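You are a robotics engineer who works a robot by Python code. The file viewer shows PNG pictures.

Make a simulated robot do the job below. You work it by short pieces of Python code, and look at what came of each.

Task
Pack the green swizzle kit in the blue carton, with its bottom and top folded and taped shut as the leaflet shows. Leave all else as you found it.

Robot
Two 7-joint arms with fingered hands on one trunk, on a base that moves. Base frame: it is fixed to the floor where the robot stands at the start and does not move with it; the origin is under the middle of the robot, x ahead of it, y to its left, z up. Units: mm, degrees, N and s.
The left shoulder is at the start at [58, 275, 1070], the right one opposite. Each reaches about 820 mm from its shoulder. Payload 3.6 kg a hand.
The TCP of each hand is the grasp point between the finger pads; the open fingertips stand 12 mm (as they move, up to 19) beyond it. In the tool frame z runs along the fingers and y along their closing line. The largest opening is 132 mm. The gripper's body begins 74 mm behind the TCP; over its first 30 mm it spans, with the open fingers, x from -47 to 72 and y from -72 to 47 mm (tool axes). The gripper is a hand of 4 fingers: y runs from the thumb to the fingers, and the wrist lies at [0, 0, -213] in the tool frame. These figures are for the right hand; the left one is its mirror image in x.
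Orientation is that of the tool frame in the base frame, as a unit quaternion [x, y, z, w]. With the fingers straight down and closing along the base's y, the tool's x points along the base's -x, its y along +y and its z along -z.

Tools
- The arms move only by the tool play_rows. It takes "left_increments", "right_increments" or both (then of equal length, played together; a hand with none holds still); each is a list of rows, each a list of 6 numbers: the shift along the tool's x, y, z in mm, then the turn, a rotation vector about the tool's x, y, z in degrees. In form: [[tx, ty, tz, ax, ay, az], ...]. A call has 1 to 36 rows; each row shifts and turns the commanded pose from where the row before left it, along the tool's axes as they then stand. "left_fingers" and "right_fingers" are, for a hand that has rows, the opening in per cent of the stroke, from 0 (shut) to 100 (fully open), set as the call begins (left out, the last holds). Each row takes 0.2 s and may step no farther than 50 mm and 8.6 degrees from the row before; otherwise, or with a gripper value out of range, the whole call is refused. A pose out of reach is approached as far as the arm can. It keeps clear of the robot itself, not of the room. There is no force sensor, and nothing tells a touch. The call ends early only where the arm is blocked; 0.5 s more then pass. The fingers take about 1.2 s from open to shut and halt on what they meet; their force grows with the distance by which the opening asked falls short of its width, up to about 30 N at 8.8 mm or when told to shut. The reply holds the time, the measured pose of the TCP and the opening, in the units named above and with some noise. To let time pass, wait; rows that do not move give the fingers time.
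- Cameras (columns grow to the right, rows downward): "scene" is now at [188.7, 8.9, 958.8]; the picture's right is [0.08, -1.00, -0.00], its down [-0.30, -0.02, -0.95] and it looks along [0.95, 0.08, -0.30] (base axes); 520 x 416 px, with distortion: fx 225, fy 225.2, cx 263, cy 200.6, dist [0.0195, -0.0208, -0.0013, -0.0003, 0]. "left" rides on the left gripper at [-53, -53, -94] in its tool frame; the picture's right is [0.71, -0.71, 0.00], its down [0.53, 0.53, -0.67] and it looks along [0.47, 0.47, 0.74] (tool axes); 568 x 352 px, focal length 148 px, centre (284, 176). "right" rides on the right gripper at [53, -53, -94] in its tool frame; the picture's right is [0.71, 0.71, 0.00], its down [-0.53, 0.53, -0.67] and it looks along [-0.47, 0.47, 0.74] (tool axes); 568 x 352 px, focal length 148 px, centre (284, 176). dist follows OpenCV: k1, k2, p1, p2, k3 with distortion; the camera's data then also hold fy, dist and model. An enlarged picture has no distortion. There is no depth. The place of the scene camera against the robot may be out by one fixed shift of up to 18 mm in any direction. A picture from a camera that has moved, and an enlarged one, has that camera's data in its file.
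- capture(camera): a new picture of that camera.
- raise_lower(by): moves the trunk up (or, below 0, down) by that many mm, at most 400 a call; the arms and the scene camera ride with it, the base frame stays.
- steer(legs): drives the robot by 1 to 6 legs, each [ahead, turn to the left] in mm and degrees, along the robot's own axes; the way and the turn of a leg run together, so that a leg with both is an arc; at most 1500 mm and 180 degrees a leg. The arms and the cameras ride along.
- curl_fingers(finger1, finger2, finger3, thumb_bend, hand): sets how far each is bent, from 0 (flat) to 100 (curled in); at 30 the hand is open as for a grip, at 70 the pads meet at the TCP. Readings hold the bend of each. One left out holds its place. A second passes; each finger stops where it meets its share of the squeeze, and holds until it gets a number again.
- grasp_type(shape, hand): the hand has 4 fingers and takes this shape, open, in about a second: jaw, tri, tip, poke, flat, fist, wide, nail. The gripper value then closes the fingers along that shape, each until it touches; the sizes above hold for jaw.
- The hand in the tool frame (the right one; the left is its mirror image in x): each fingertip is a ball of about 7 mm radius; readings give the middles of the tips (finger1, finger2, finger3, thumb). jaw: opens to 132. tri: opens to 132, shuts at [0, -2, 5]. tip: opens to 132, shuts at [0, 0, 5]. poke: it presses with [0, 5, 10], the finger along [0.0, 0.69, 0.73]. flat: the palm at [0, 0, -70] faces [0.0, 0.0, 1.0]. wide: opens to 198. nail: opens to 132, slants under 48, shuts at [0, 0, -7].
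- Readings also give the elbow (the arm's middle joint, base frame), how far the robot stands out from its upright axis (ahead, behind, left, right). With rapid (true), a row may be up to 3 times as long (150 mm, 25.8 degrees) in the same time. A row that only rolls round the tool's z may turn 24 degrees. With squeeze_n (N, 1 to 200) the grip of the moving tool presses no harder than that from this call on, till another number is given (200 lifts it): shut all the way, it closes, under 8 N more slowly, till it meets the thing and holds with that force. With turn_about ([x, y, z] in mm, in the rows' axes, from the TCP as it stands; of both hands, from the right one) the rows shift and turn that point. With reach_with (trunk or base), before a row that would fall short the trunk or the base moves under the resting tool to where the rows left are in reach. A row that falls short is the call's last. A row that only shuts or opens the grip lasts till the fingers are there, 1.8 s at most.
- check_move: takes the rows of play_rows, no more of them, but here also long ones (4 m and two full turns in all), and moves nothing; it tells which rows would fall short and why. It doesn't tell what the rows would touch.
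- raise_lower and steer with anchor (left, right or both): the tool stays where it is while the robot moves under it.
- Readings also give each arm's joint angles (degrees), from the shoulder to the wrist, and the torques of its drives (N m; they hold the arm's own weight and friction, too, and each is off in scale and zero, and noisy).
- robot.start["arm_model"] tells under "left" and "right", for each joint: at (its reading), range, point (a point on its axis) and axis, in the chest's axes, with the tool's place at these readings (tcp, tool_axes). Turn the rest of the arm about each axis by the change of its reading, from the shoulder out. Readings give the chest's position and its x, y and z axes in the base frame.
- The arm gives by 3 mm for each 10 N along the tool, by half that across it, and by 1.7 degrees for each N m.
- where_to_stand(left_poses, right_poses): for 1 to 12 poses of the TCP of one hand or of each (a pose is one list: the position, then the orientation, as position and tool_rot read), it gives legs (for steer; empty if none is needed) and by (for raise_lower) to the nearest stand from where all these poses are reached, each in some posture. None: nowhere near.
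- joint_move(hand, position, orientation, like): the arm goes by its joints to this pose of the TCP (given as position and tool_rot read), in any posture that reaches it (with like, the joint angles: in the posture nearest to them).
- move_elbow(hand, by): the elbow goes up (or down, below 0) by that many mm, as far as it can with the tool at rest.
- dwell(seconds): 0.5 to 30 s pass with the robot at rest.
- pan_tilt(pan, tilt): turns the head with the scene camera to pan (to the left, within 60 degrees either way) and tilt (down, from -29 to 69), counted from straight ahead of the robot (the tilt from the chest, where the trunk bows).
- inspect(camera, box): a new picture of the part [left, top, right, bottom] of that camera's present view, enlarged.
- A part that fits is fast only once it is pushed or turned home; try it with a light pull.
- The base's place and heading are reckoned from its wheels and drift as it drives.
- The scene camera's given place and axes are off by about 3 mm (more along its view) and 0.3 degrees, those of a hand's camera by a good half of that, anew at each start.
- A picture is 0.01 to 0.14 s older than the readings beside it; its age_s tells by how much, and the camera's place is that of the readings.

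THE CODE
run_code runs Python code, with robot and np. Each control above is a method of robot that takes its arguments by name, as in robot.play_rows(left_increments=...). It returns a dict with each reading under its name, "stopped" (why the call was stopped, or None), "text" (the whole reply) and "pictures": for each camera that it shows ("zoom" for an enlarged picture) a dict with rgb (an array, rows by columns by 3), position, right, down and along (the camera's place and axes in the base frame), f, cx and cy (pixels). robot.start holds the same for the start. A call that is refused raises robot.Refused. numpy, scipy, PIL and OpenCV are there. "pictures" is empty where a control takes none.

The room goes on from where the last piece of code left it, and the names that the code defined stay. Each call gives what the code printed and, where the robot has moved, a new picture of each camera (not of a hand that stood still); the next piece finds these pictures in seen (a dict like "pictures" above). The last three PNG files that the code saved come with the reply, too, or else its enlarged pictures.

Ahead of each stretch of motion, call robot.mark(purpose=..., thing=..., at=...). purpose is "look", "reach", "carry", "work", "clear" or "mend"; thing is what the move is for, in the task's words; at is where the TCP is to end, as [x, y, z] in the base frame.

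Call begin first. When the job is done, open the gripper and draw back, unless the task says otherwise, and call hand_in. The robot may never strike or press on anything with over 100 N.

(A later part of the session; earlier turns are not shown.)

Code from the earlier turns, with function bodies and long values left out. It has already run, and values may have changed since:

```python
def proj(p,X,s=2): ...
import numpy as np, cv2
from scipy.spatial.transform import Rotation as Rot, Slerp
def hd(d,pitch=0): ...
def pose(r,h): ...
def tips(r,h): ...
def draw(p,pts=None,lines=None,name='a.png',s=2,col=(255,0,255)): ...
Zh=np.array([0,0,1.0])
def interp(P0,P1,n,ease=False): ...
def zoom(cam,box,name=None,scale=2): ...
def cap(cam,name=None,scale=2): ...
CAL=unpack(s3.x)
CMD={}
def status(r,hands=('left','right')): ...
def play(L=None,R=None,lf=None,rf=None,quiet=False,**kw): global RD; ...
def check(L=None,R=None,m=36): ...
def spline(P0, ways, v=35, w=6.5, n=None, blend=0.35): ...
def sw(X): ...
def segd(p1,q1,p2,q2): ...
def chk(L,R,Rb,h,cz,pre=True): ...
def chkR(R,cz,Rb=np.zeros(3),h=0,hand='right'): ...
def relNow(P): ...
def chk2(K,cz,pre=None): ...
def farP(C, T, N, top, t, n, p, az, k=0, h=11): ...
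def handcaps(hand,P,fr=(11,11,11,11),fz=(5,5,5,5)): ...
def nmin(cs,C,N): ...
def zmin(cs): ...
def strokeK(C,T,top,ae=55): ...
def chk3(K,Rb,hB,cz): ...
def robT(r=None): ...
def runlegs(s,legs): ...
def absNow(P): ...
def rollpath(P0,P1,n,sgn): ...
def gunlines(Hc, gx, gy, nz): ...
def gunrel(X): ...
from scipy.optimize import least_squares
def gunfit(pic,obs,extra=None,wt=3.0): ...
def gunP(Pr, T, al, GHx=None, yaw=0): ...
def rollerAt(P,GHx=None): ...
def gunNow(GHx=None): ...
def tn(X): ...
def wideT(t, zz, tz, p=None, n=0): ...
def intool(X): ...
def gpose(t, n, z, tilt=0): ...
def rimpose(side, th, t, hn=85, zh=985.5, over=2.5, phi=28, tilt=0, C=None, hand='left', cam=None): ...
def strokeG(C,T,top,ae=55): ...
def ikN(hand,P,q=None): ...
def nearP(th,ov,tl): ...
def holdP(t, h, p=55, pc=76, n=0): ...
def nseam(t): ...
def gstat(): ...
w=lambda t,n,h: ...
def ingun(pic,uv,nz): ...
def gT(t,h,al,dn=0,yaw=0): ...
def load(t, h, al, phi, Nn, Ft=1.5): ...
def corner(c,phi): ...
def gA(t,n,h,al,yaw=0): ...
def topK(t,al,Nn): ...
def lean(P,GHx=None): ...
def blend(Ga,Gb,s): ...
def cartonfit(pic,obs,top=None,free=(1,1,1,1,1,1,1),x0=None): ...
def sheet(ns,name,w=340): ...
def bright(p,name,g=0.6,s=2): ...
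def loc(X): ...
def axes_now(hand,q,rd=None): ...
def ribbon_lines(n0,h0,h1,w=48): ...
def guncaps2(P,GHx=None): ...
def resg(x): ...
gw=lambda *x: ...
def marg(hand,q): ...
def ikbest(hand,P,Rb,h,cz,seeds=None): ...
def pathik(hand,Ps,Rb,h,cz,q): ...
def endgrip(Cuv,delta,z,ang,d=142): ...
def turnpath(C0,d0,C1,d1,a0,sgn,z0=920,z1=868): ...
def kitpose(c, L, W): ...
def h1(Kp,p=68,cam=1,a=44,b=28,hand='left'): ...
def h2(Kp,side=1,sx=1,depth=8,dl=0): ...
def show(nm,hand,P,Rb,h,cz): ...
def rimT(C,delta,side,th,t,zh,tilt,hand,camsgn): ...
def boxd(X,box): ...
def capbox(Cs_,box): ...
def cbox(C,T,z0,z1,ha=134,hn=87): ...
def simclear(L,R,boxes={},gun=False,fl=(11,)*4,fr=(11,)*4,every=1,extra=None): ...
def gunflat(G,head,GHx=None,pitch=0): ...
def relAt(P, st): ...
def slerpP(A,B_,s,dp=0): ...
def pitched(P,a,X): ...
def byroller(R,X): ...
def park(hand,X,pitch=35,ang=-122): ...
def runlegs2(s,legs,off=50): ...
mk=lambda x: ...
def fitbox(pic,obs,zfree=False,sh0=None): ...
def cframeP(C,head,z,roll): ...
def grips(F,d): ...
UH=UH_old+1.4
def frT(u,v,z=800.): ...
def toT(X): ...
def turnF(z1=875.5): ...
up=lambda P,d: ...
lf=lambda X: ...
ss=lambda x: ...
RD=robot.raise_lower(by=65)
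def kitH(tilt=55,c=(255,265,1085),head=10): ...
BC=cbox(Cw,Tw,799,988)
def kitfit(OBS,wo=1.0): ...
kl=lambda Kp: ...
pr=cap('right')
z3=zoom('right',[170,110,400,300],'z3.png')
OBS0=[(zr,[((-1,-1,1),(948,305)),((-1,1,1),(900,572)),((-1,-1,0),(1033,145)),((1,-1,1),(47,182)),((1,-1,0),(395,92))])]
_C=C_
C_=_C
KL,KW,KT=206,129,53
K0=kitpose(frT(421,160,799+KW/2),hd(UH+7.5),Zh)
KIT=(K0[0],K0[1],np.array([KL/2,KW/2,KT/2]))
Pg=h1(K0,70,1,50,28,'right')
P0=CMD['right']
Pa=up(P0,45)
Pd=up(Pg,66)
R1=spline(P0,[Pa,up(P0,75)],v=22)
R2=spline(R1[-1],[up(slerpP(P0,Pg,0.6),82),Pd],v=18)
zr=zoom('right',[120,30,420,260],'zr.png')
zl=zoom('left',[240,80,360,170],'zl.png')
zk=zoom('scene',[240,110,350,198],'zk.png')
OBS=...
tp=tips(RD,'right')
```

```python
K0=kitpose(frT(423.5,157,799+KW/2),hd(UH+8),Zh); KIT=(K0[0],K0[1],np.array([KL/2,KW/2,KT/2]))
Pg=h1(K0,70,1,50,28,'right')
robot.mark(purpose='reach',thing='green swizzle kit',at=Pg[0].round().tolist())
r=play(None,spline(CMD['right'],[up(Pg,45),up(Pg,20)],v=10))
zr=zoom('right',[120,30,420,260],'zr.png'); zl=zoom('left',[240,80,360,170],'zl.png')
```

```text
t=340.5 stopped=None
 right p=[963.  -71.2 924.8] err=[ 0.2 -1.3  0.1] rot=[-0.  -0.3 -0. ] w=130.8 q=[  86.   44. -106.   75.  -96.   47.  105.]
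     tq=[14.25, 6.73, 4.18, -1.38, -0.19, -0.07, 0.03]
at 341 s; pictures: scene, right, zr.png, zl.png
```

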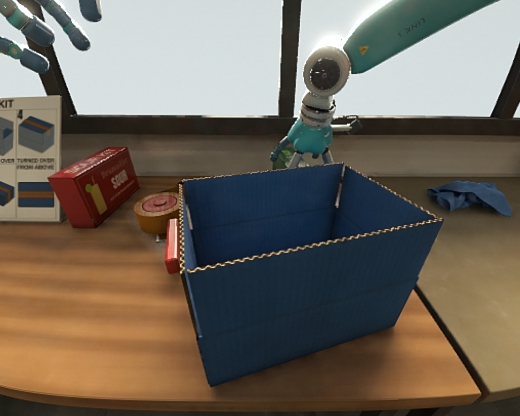

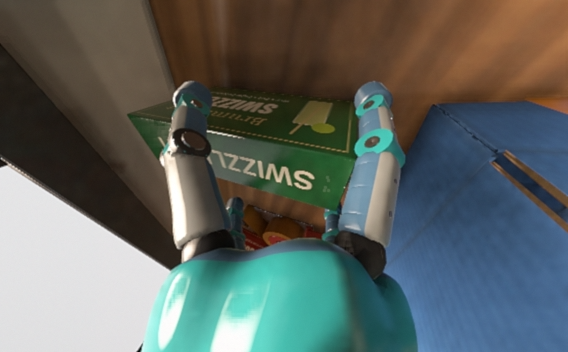

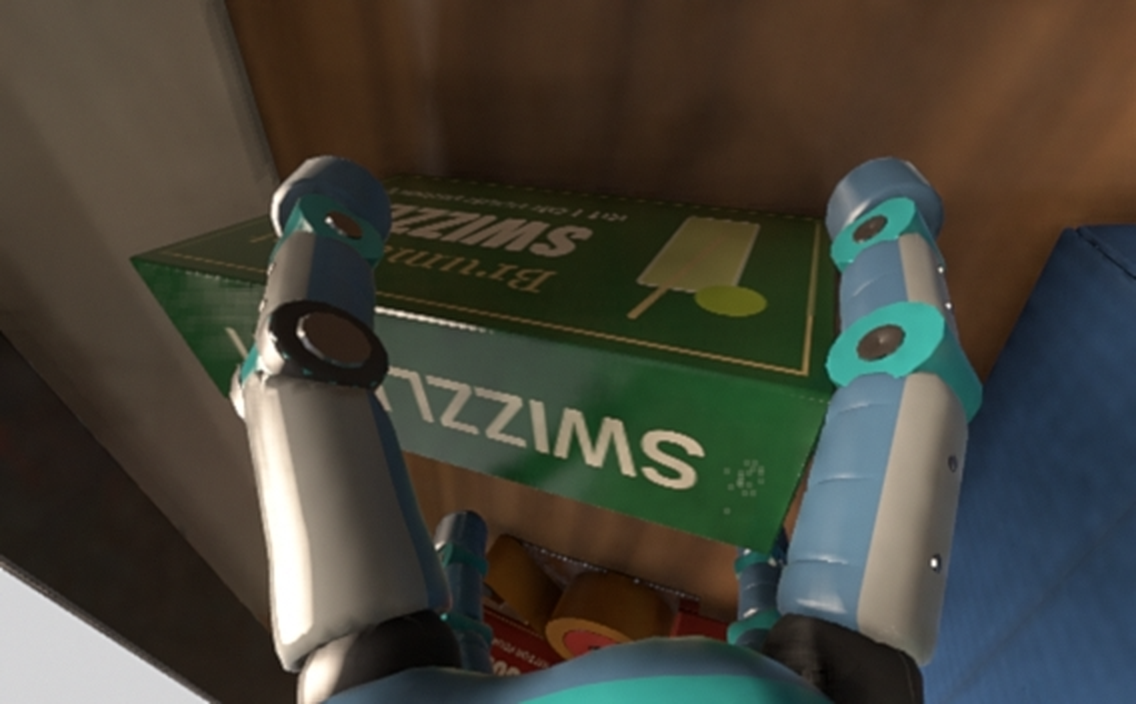

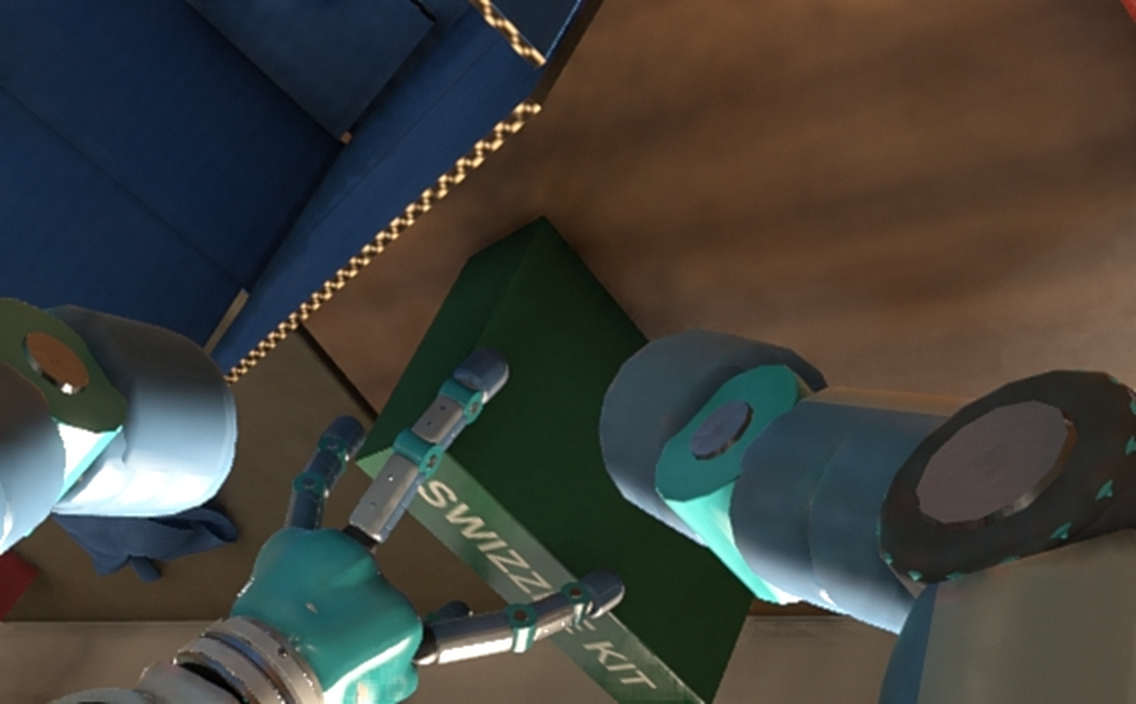

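```python
r=play(None,interp(CMD['right'],Pg,3,False))
e=pose(RD,'right')[0]-Pg[0]
zr=zoom('right',[120,30,420,260],'zr.png')
if np.linalg.norm(e)<3.5:
    r=play(None,[Pg],rf=0); print(RD['right_fingertips'],RD['right_bend'])
    zr2=zoom('right',[120,30,420,260],'zr2.png')
zl=zoom('left',[240,80,360,170],'zl.png')
```

```text
t=341.6 stopped=None
 right p=[964.3 -73.4 905.4] err=[ 1.5 -3.5  0.7] rot=[-0.  -0.3 -0. ] w=130.8 q=[  84.   43. -106.   72.  -97.   46.  105.]
     tq=[13.71, 6.08, 4.53, -1.95, -0.08, -0.07, -0.03]
at 342 s; pictures: scene, right, zr.png, zl.png
```

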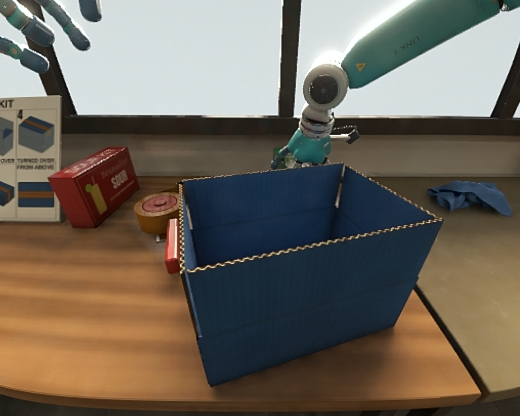

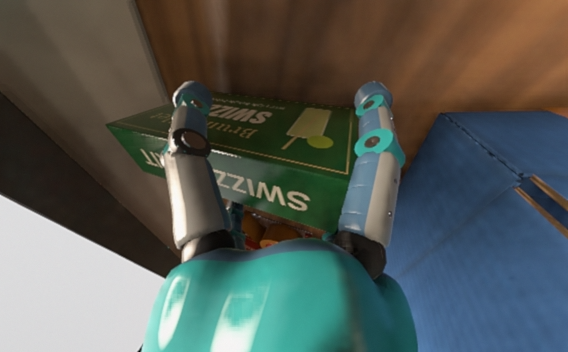

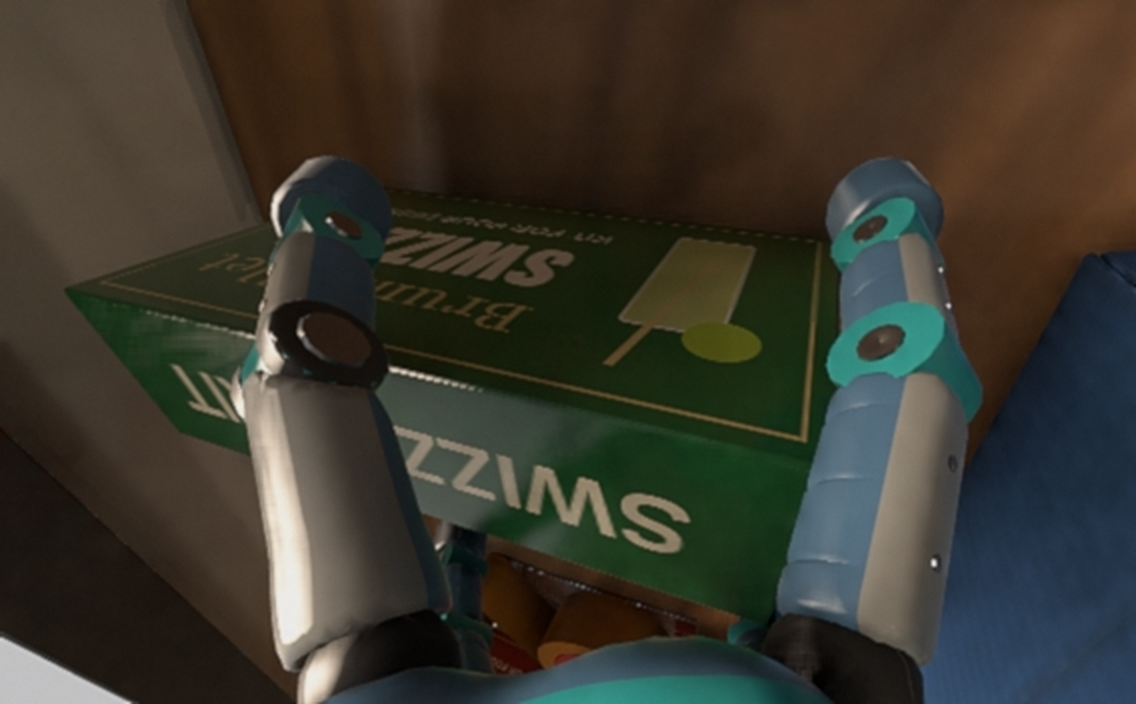

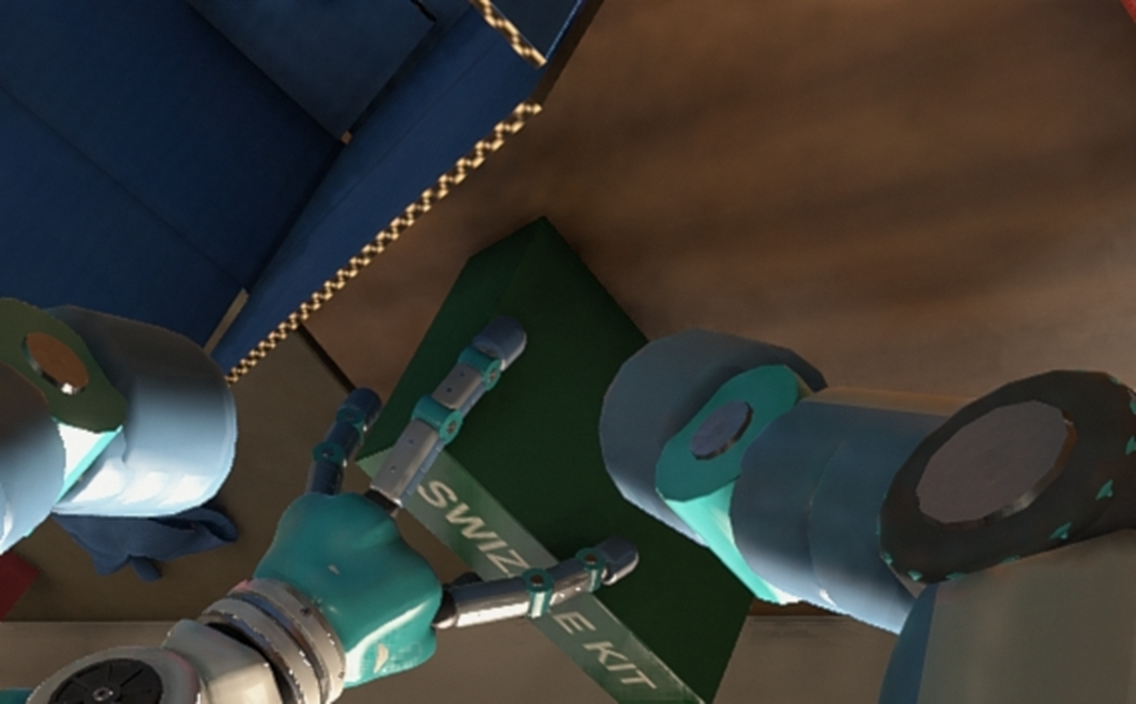

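```python
Pq=(Pg[0]-2*K0[1][:,2],Pg[1])
r=play(None,[Pq],rf=0); print(RD['right_fingertips'],RD['right_bend'])
zr=zoom('right',[120,30,420,260],'zr.png'); zl=zoom('left',[240,80,360,170],'zl.png')
```

```text
t=342.2 stopped=None
 right p=[962.9 -70.3 906.1] err=[ 1.  -2.2  1.4] rot=[ 0.1 -0.3 -0. ] w=119.8 q=[  84.   43. -106.   73.  -97.   46.  105.]
     tq=[14.31, 6.29, 4.23, -1.37, -0.18, 0.01, 0.05]
[[64.9, -0.3, 4.2], [-0.3, 65.7, 5.0], [-64.8, 0.2, 5.2], [-0.2, -65.1, 4.9]] [34.0, 34.0, 35.0, 33.0]
at 343 s; pictures: scene, right, zr.png, zl.png
```

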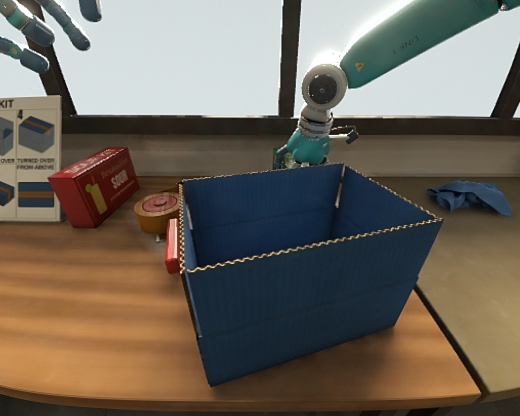

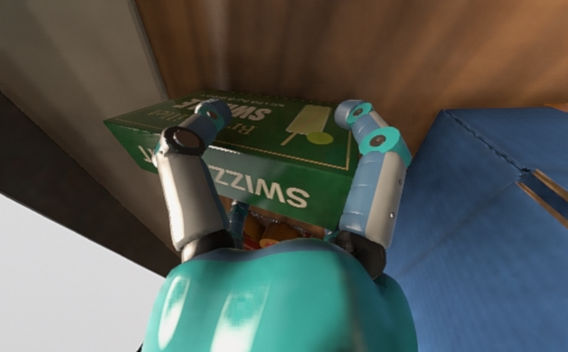

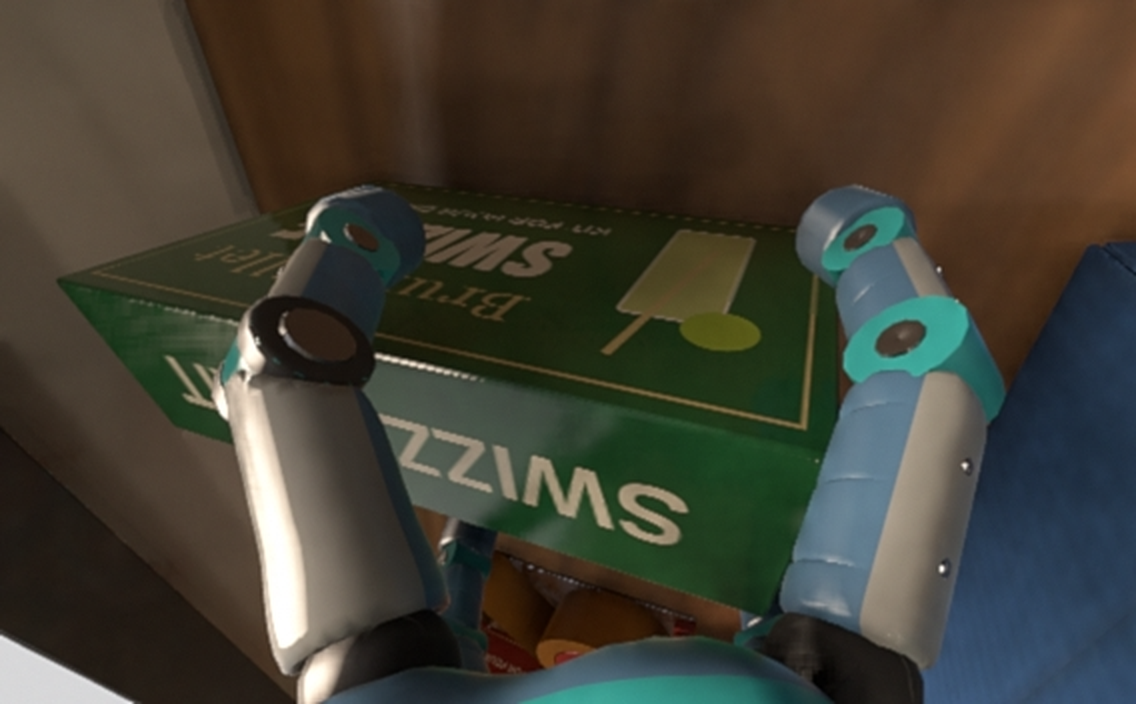

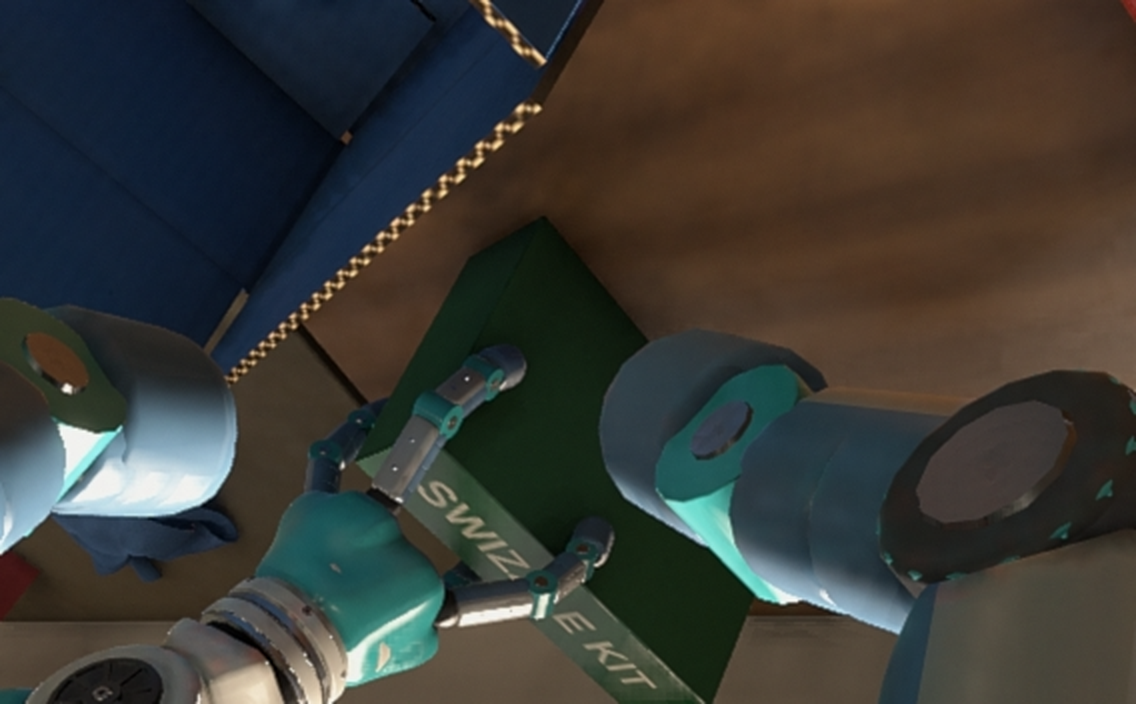

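```python
r=play(None,[Pq]); print(RD['right_fingertips'],RD['right_bend'])
zr=zoom('right',[120,30,420,260],'zr.png'); zl=zoom('left',[240,80,360,170],'zl.png')
```

```text
t=345.2 stopped=None
 right p=[963.1 -70.  905.7] err=[ 1.2 -1.9  1. ] rot=[ 0.1 -0.3 -0. ] w=72.3 q=[  84.   43. -106.   72.  -97.   46.  105.]
     tq=[15.58, 7.81, 4.84, -1.46, -0.09, 0.07, -0.04]
[[41.5, 0.3, 5.0], [-0.4, 45.6, 5.3], [-45.3, 0.1, 5.0], [-0.1, -40.5, 4.9]] [50.0, 46.0, 47.0, 48.0]
at 345 s; pictures: scene, right, zr.png, zl.png
```

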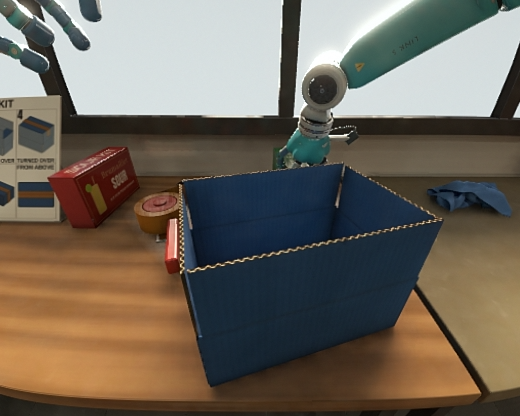

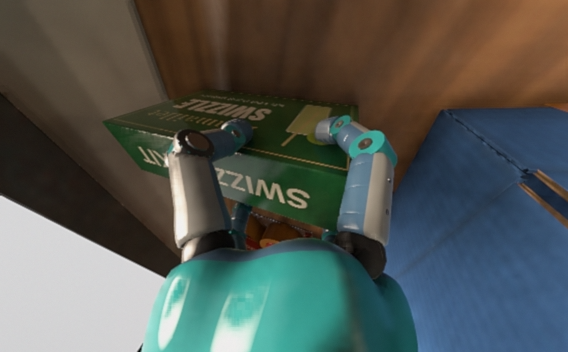

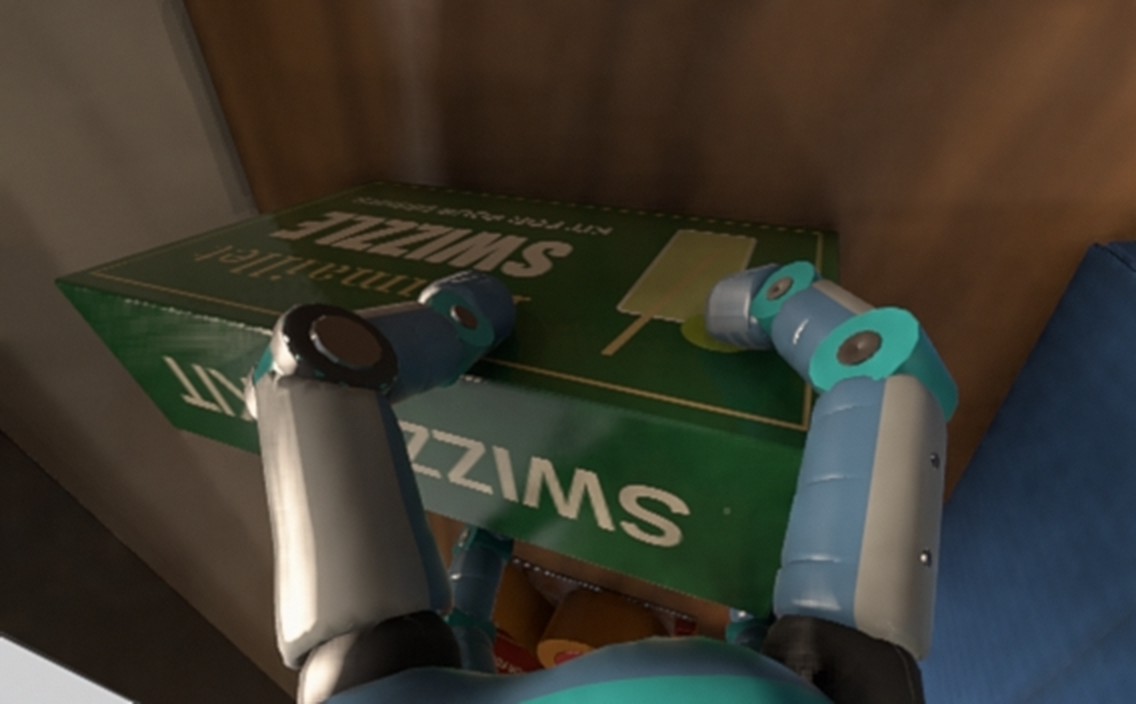

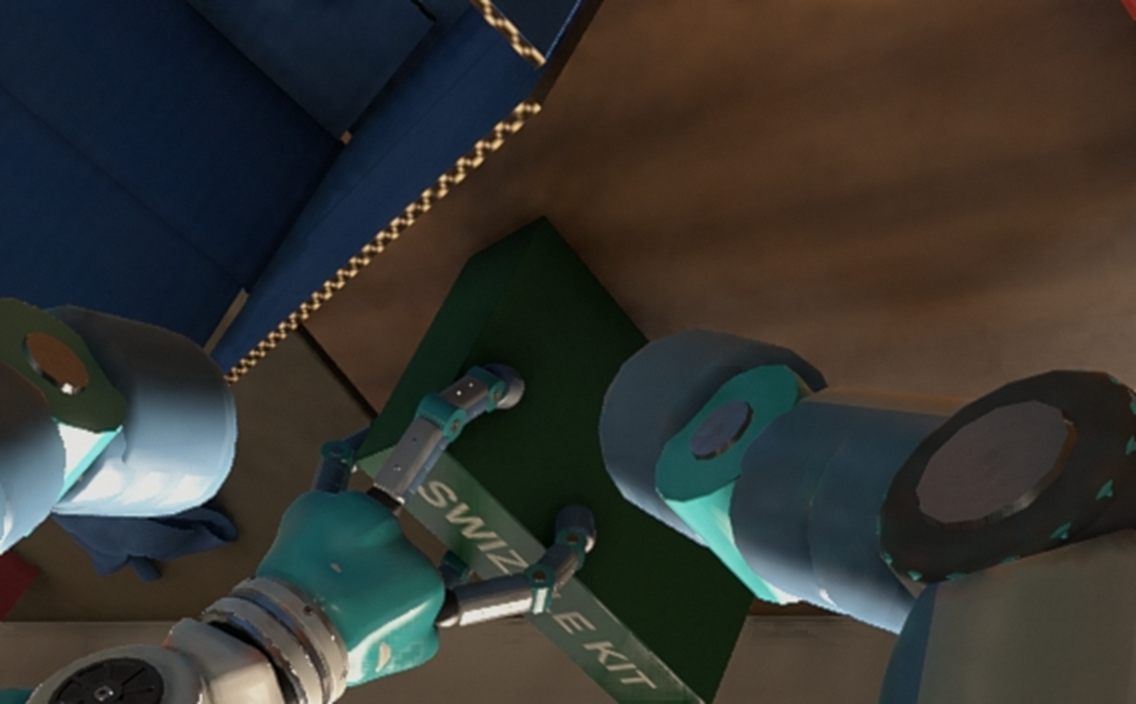

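```python
PRm=pose(RD,'right'); KinR=(PRm[1].T@(K0[0]-PRm[0]),PRm[1].T@K0[1]); print(KinR[0].round(1))
def kitOf(P,Kin): return (P[0]+P[1]@Kin[0],P[1]@Kin[1])
def handFor(Kp,Kin): R=Kp[1]@Kin[1].T; return (Kp[0]-R@Kin[0],R)
def kitcaps(Kp):
    c=lambda a,b,d:Kp[0]+Kp[1]@np.array([a*KL/2,b*KW/2,d*KT/2])
    return [('kit',c(-1,b,d),c(1,b,d),0) for b in(-1,1) for d in(-1,1)]+[('kit',c(a,-1,d),c(a,1,d),0) for a in(-1,1) for d in(-1,1)]
Kh=kitH(55,(262,262,1085),10); Ph1=handFor(Kh,KinR); P0=CMD['right']
Rr=interp(P0,up(P0,14),2,False)+spline(up(P0,14),[up(P0,70),up(slerpP(P0,Ph1,0.25),115),up(slerpP(P0,Ph1,0.65),60),Ph1],v=30,w=6)
print(len(Rr)); simclear(None,Rr,{'carton':BC},fr=(43,)*4,fl=(34,)*4,extra={'right':lambda P:kitcaps(kitOf(P,KinR))}); ok=check(None,Rr)
Pt=h2(Kh,-1,1,8,9)
hr=handcaps('right',Ph1,(43,)*4)
for nm,fl,fz in (('wide',(105,)*4,(-19,)*4),('tip',(96,73,96,73),(-10,5,-10,5))):
    hl=handcaps('left',Pt,fl,fz); print(nm,sorted((round(segd(a[1],a[2],b[1],b[2])-a[3]-b[3]),a[0],b[0]) for a in hl for b in hr)[:5],capbox(hl,BC))
print(ikN('left',Pt))
```

```text
[-25.9 -25.6  58.5]
15
   ik left ((0,), 0)
   margin left ((44,), 0)
   ik right ((0,), 0)
   margin right ((25,), 14)
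   right-body ((239, 'f2p', 'head'), 14)
   right-carton ((1, 'kit'), 10)
   L-R ((121, 'f2', 'kit'), 14)
   q end [ 108.   53. -101.   93.  -38.   50.  127.] [ 61.  74. -61. 119. -87.  29. 113.]
every row is in reach (15 rows)
wide [(13, 'f1', 'f2'), (19, 'f2', 'f3p'), (20, 'f2', 'f3'), (30, 'f2p', 'f3'), (32, 'f1p', 'f2')] (83, 'f4')
tip [(8, 'f1', 'f2'), (16, 'f2', 'f3'), (24, 'f2', 'f3p'), (26, 'f2p', 'f3'), (31, 'f1p', 'f2')] (80, 'f4')
(array([104.6,  15.5, -99.9,  50.2, -32.8,  54.7, 124.7]), np.float64(3.586657574068102e-13), np.float64(3.3228879770016565e-14))
at 345 s; pictures: scene
```

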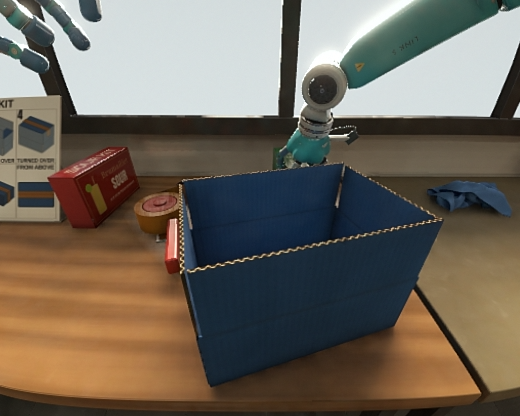

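```python
robot.mark(purpose='carry',thing='green swizzle kit, to the hand-over above the carton',at=Ph1[0].round().tolist())
r=play(None,interp(P0,up(P0,70),5,True)); print(RD['right_fingertips'])
zr=zoom('right',[120,30,420,260],'zr.png'); zr2=zoom('right',[80,70,380,300],'zr2.png')
```

```text
t=346.7 stopped=None
 right p=[964.5 -70.2 975.1] err=[ 2.6 -2.1  0.4] rot=[-0.2  0.2  0.2] w=72.2 q=[  91.   47. -105.   78.  -92.   52.  103.]
     tq=[17.4, 8.07, 6.38, -3.14, -0.49, -0.36, -0.01]
[[41.5, 0.3, 5.0], [-0.4, 45.6, 5.3], [-45.3, 0.1, 5.0], [-0.1, -40.5, 4.9]]
at 347 s; pictures: scene, right, zr.png, zr2.png
```

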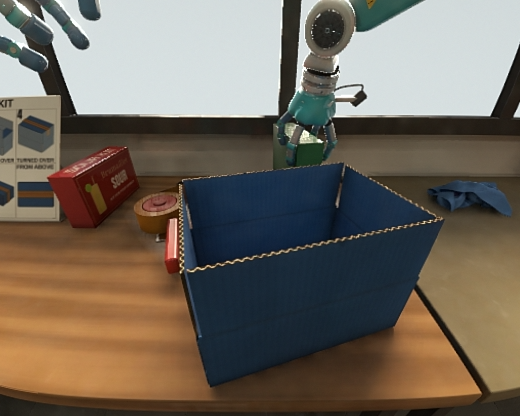

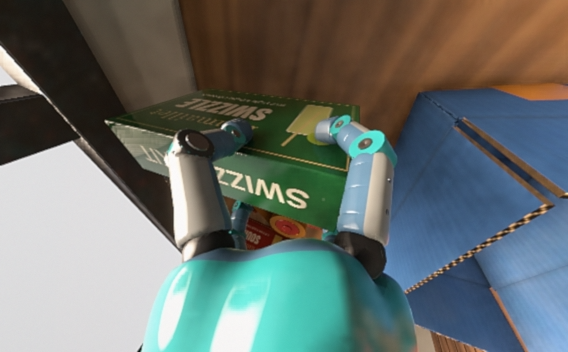

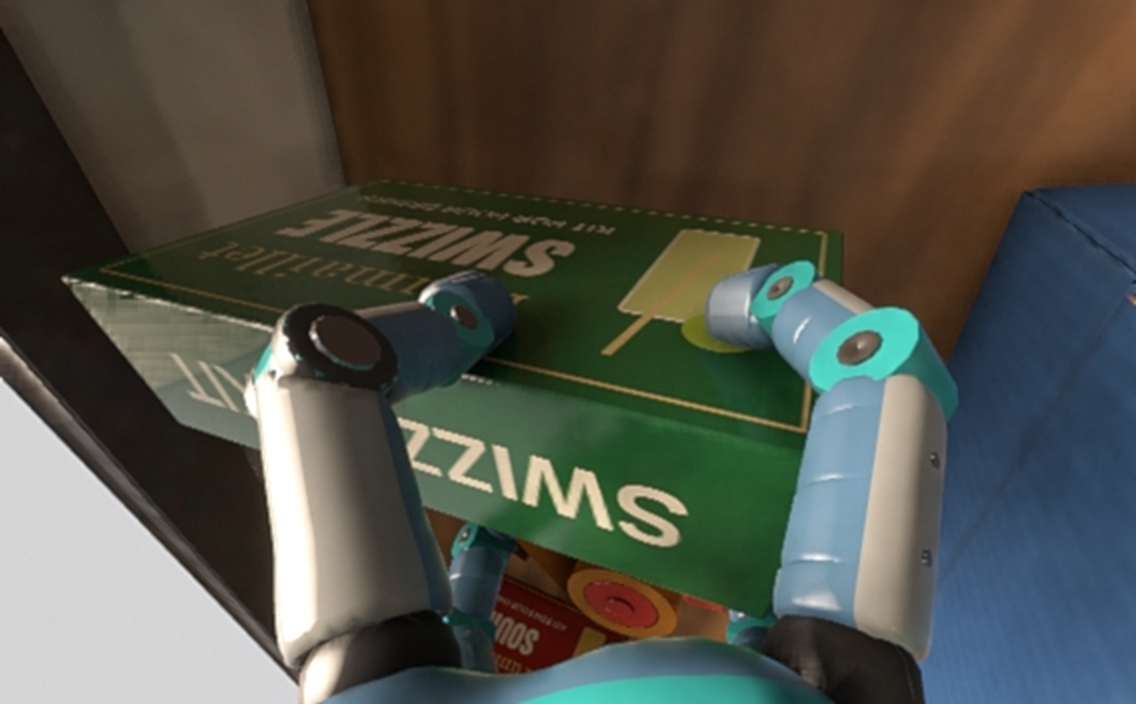

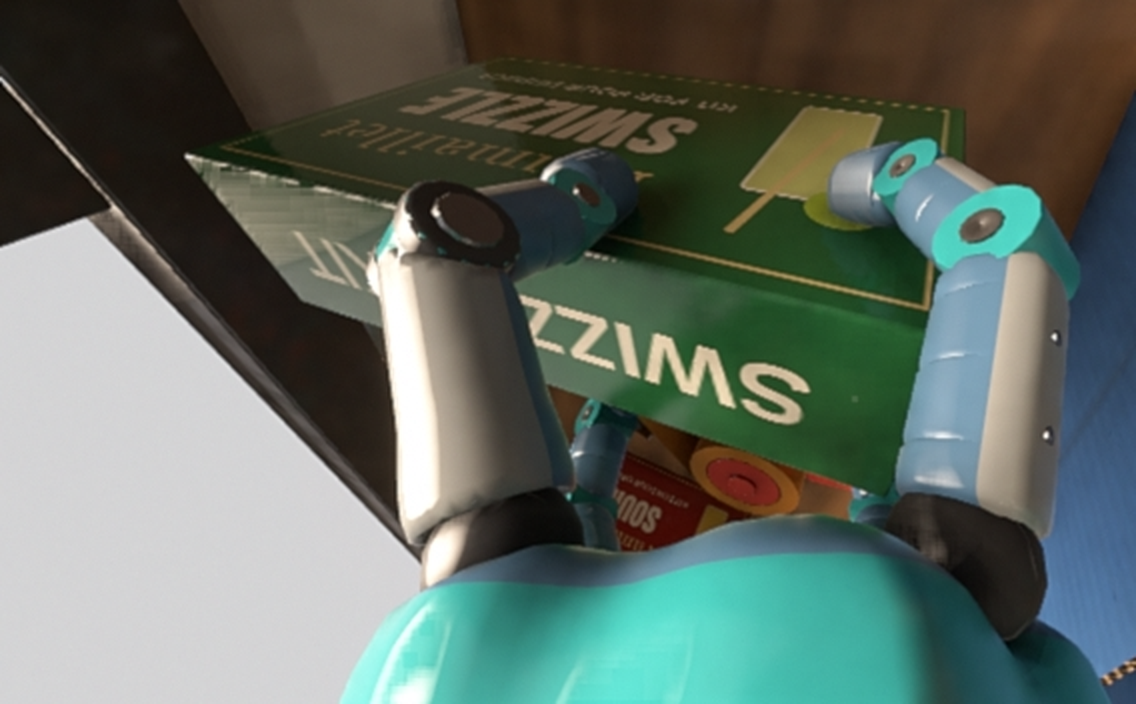

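```python
P1=CMD['right']
Rw_=[up(slerpP(P1,Ph1,0.1),70),up(slerpP(P1,Ph1,0.35),80),up(slerpP(P1,Ph1,0.7),45),Ph1]
Rr=spline(P1,Rw_,v=26,w=5); n=len(Rr)
Pw2=(Pt[0]-70*Pt[1][:,2],Pt[1]); Lr=[CMD['left']]*5+interp(CMD['left'],Pw2,n-5,True)
print(n); simclear(Lr,Rr,{'carton':BC},fr=(43,)*4,fl=(73,)*4,extra={'right':lambda P:kitcaps(kitOf(P,KinR))}); ok=check(Lr,Rr)
```

```text
14
   ik left ((0,), 0)
   margin left ((44,), 0)
   left-body ((200, 'f1', 'head'), 0)
   left-carton ((126, 'f4'), 10)
   ik right ((0,), 0)
   margin right ((25,), 13)
   right-body ((239, 'f2p', 'head'), 13)
   right-carton ((14, 'kit'), 7)
   L-R ((43, 'f2', 'f3'), 12)
   q end [108.  24. -97.  56. -34.  59. 126.] [ 62.  74. -63. 119. -86.  28. 113.]
every row is in reach (14 rows)
at 347 s; pictures: scene
```

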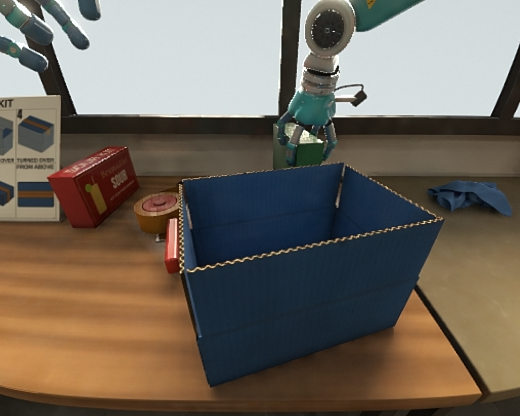

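```python
Rw_=[up(slerpP(P1,Ph1,0.08),75),up(slerpP(P1,Ph1,0.33),95),up(slerpP(P1,Ph1,0.7),55),Ph1]
Rr=spline(P1,Rw_,n=16); Lr=[CMD['left']]*6+interp(CMD['left'],Pw2,10,True)
simclear(Lr,Rr,{'carton':BC},fr=(43,)*4,fl=(73,)*4,extra={'right':lambda P:kitcaps(kitOf(P,KinR))})
r=play(Lr,Rr,lf=100)
robot.mark(purpose='reach',thing='green swizzle kit, taken over by the left hand',at=Pt[0].round().tolist())
RD=robot.grasp_type(shape='wide',hand='left'); status(RD); print(RD['left_fingertips'],RD['left_bend'])
pl=cap('left','l.png'); zr=zoom('right',[120,30,420,260],'zr.png'); zk=zoom('scene',[130,0,370,192],'zk.png')
```

```text
ik left ((0,), 0)
   margin left ((44,), 0)
   left-body ((200, 'f1', 'head'), 0)
   left-carton ((126, 'f4'), 12)
   ik right ((0,), 0)
   margin right ((25,), 15)
   right-body ((239, 'f2p', 'head'), 15)
   right-carton ((25, 'kit'), 8)
   L-R ((41, 'f2', 'f3'), 14)
   q end [108.  24. -97.  56. -34.  59. 126.] [ 63.  74. -64. 119. -85.  27. 113.]
t=350.4 stopped=None
 left p=[ 808.1   56.9 1162.6] err=[-1.3  0.4  1. ] rot=[-0.   0.   0.1] w=130.7 q=[ 112.   24. -106.   56.  -23.   57.  122.]
     tq=[16.16, 7.42, 2.99, -2.39, 0.23, -0.21, 0.07]
 right p=[ 797.2  -52.9 1108.8] err=[ 3.  -1.7 -0.2] rot=[-0.3 -0.   0.1] w=72.2 q=[ 81.  77. -87. 119. -75.  16. 106.]
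     tq=[13.01, 6.23, 8.26, -1.03, -0.11, -1.35, -0.14]
t=351.3 stopped=None
 left p=[ 808.1   56.8 1162.6] err=[-1.3  0.3  1. ] rot=[-0.   0.1  0.2] w=196.0 q=[ 112.   24. -106.   57.  -23.   57.  122.]
     tq=[16.98, 7.64, 3.05, -2.87, 0.32, -0.04, 0.08]
 right p=[ 796.6  -53.2 1109.3] err=[ 2.4 -2.   0.3] rot=[-0.3  0.1  0.1] w=72.2 q=[ 81.  77. -87. 120. -75.  16. 107.]
     tq=[12.5, 6.77, 8.22, -0.97, -0.08, -1.41, -0.17]
[[-103.8, -0.1, -16.7], [-0.3, 100.9, -14.9], [100.8, 0.4, -15.7], [-0.2, -104.1, -17.7]] [0.0, 0.0, 0.0, 2.0]
at 351 s; pictures: scene, right, left, l.png, zr.png, zk.png
```

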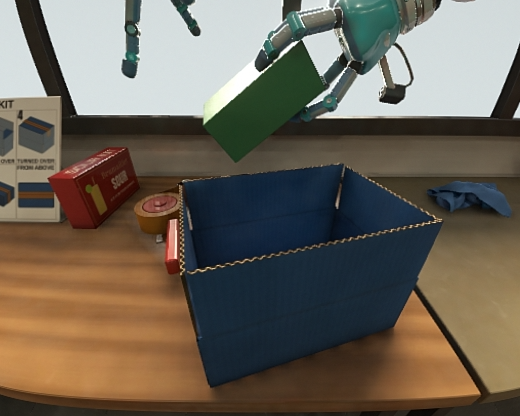

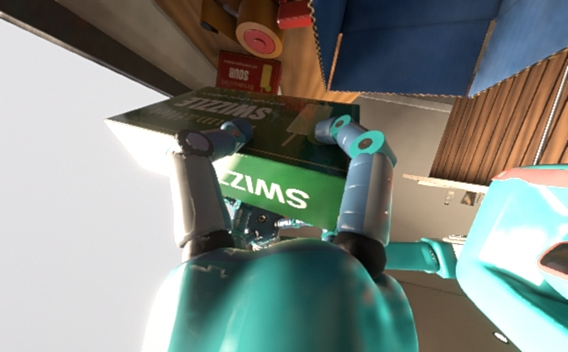

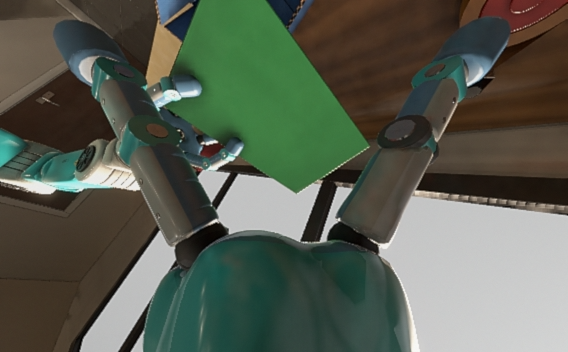

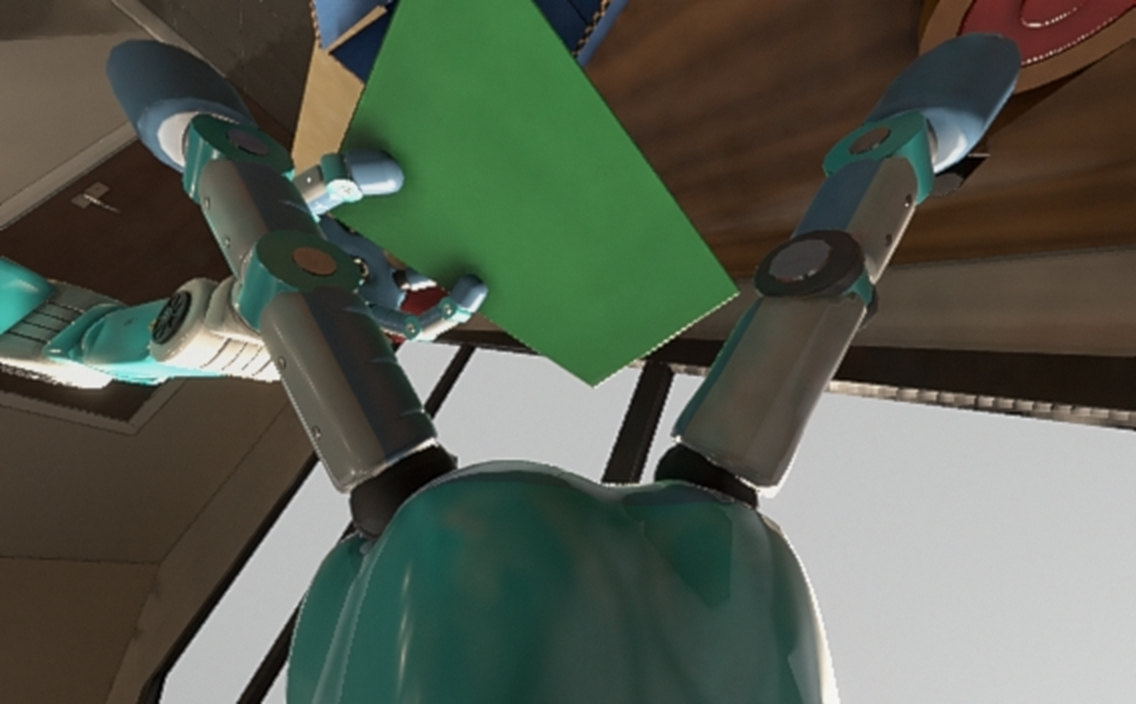

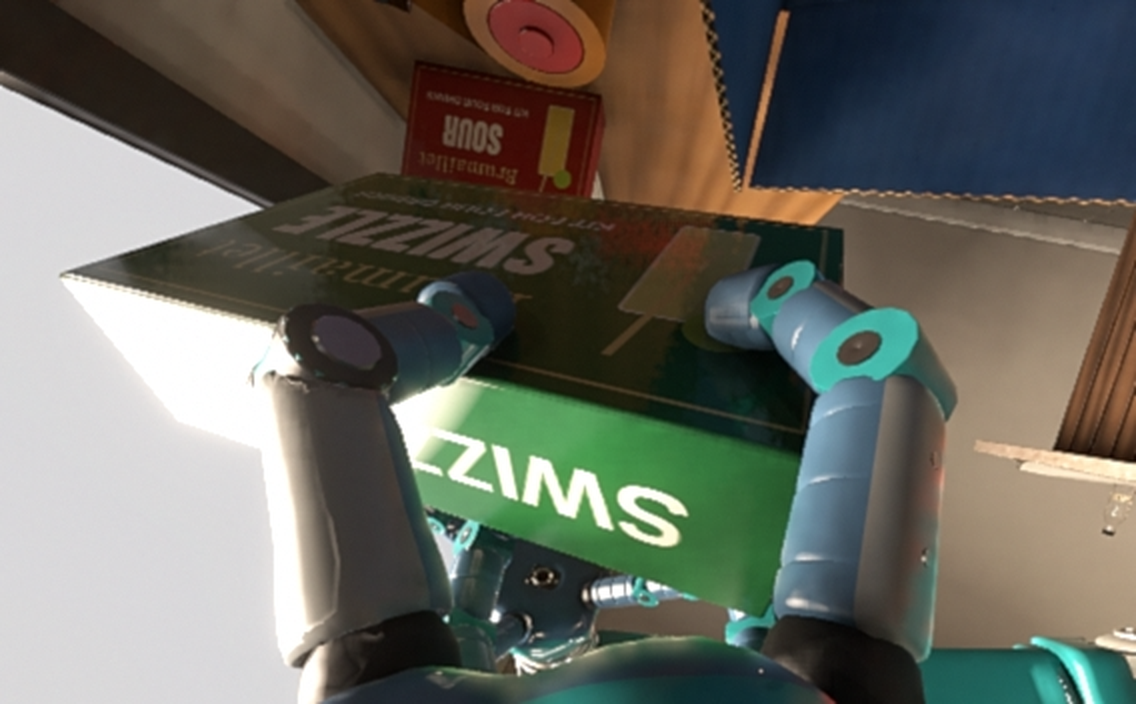

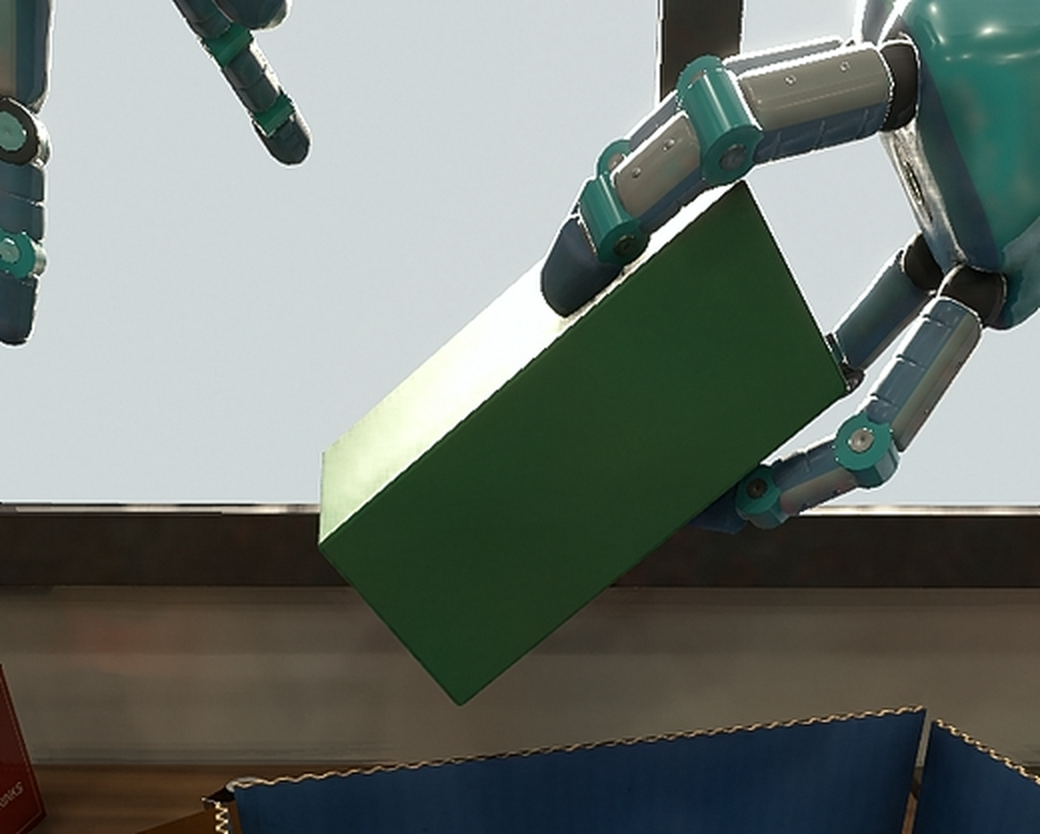

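```python
zl=zoom('left',[150,0,400,210],'zl.png')
PRm=pose(RD,'right'); PLm=pose(RD,'left'); Kp=kitOf(PRm,KinR)
def kitfit6(Kp,OBS,lines=[],free=False,prior=0.3):
    pcs=[C_(p) for p,_ in OBS]
    def model(x): return (Kp[0]+Kp[1]@x[:3],Kp[1]@Rot.from_rotvec(np.radians(x[3:6])).as_matrix())
    def res(x):
        K=model(x); hs=np.array([KL+x[6],KW+x[7],KT+x[8]])/2; e=[]
        for j,(pc,(_,ob)) in enumerate(zip(pcs,OBS)):
            off=x[9+3*j:12+3*j]
            for q,uv in ob:
                if len(q)==3: e+=list((proj(pc,K[0]+K[1]@(hs*q)+off)[0]-uv)/2)
                else:
                    a=proj(pc,K[0]+K[1]@(hs*q[0])+off)[0]; b=proj(pc,K[0]+K[1]@(hs*q[1])+off)[0]; d=(b-a)/np.linalg.norm(b-a); e.append((d[0]*(uv[1]-a[1])-d[1]*(uv[0]-a[0]))/2)
        return np.r_[e,x[:3]*prior*0.3,x[3:6]*prior,x[6:9]*(0.3 if free else 30),x[9:12]*30,x[12:]*0.15]
    s=least_squares(res,np.zeros(9+3*len(OBS))); x=s.x
    print('shift L,W,N',x[:3].round(1),'rot',x[3:6].round(1),'size',(np.array([KL,KW,KT])+x[6:9]).round(1),'off',x[12:].round(1),'res',s.fun[:-len(x)].round(1)); return model(x)
draw(C_(zl),lines=kl(Kp),name='a.png')
```

```text
at 351 s; pictures: zl.png, a.png
```

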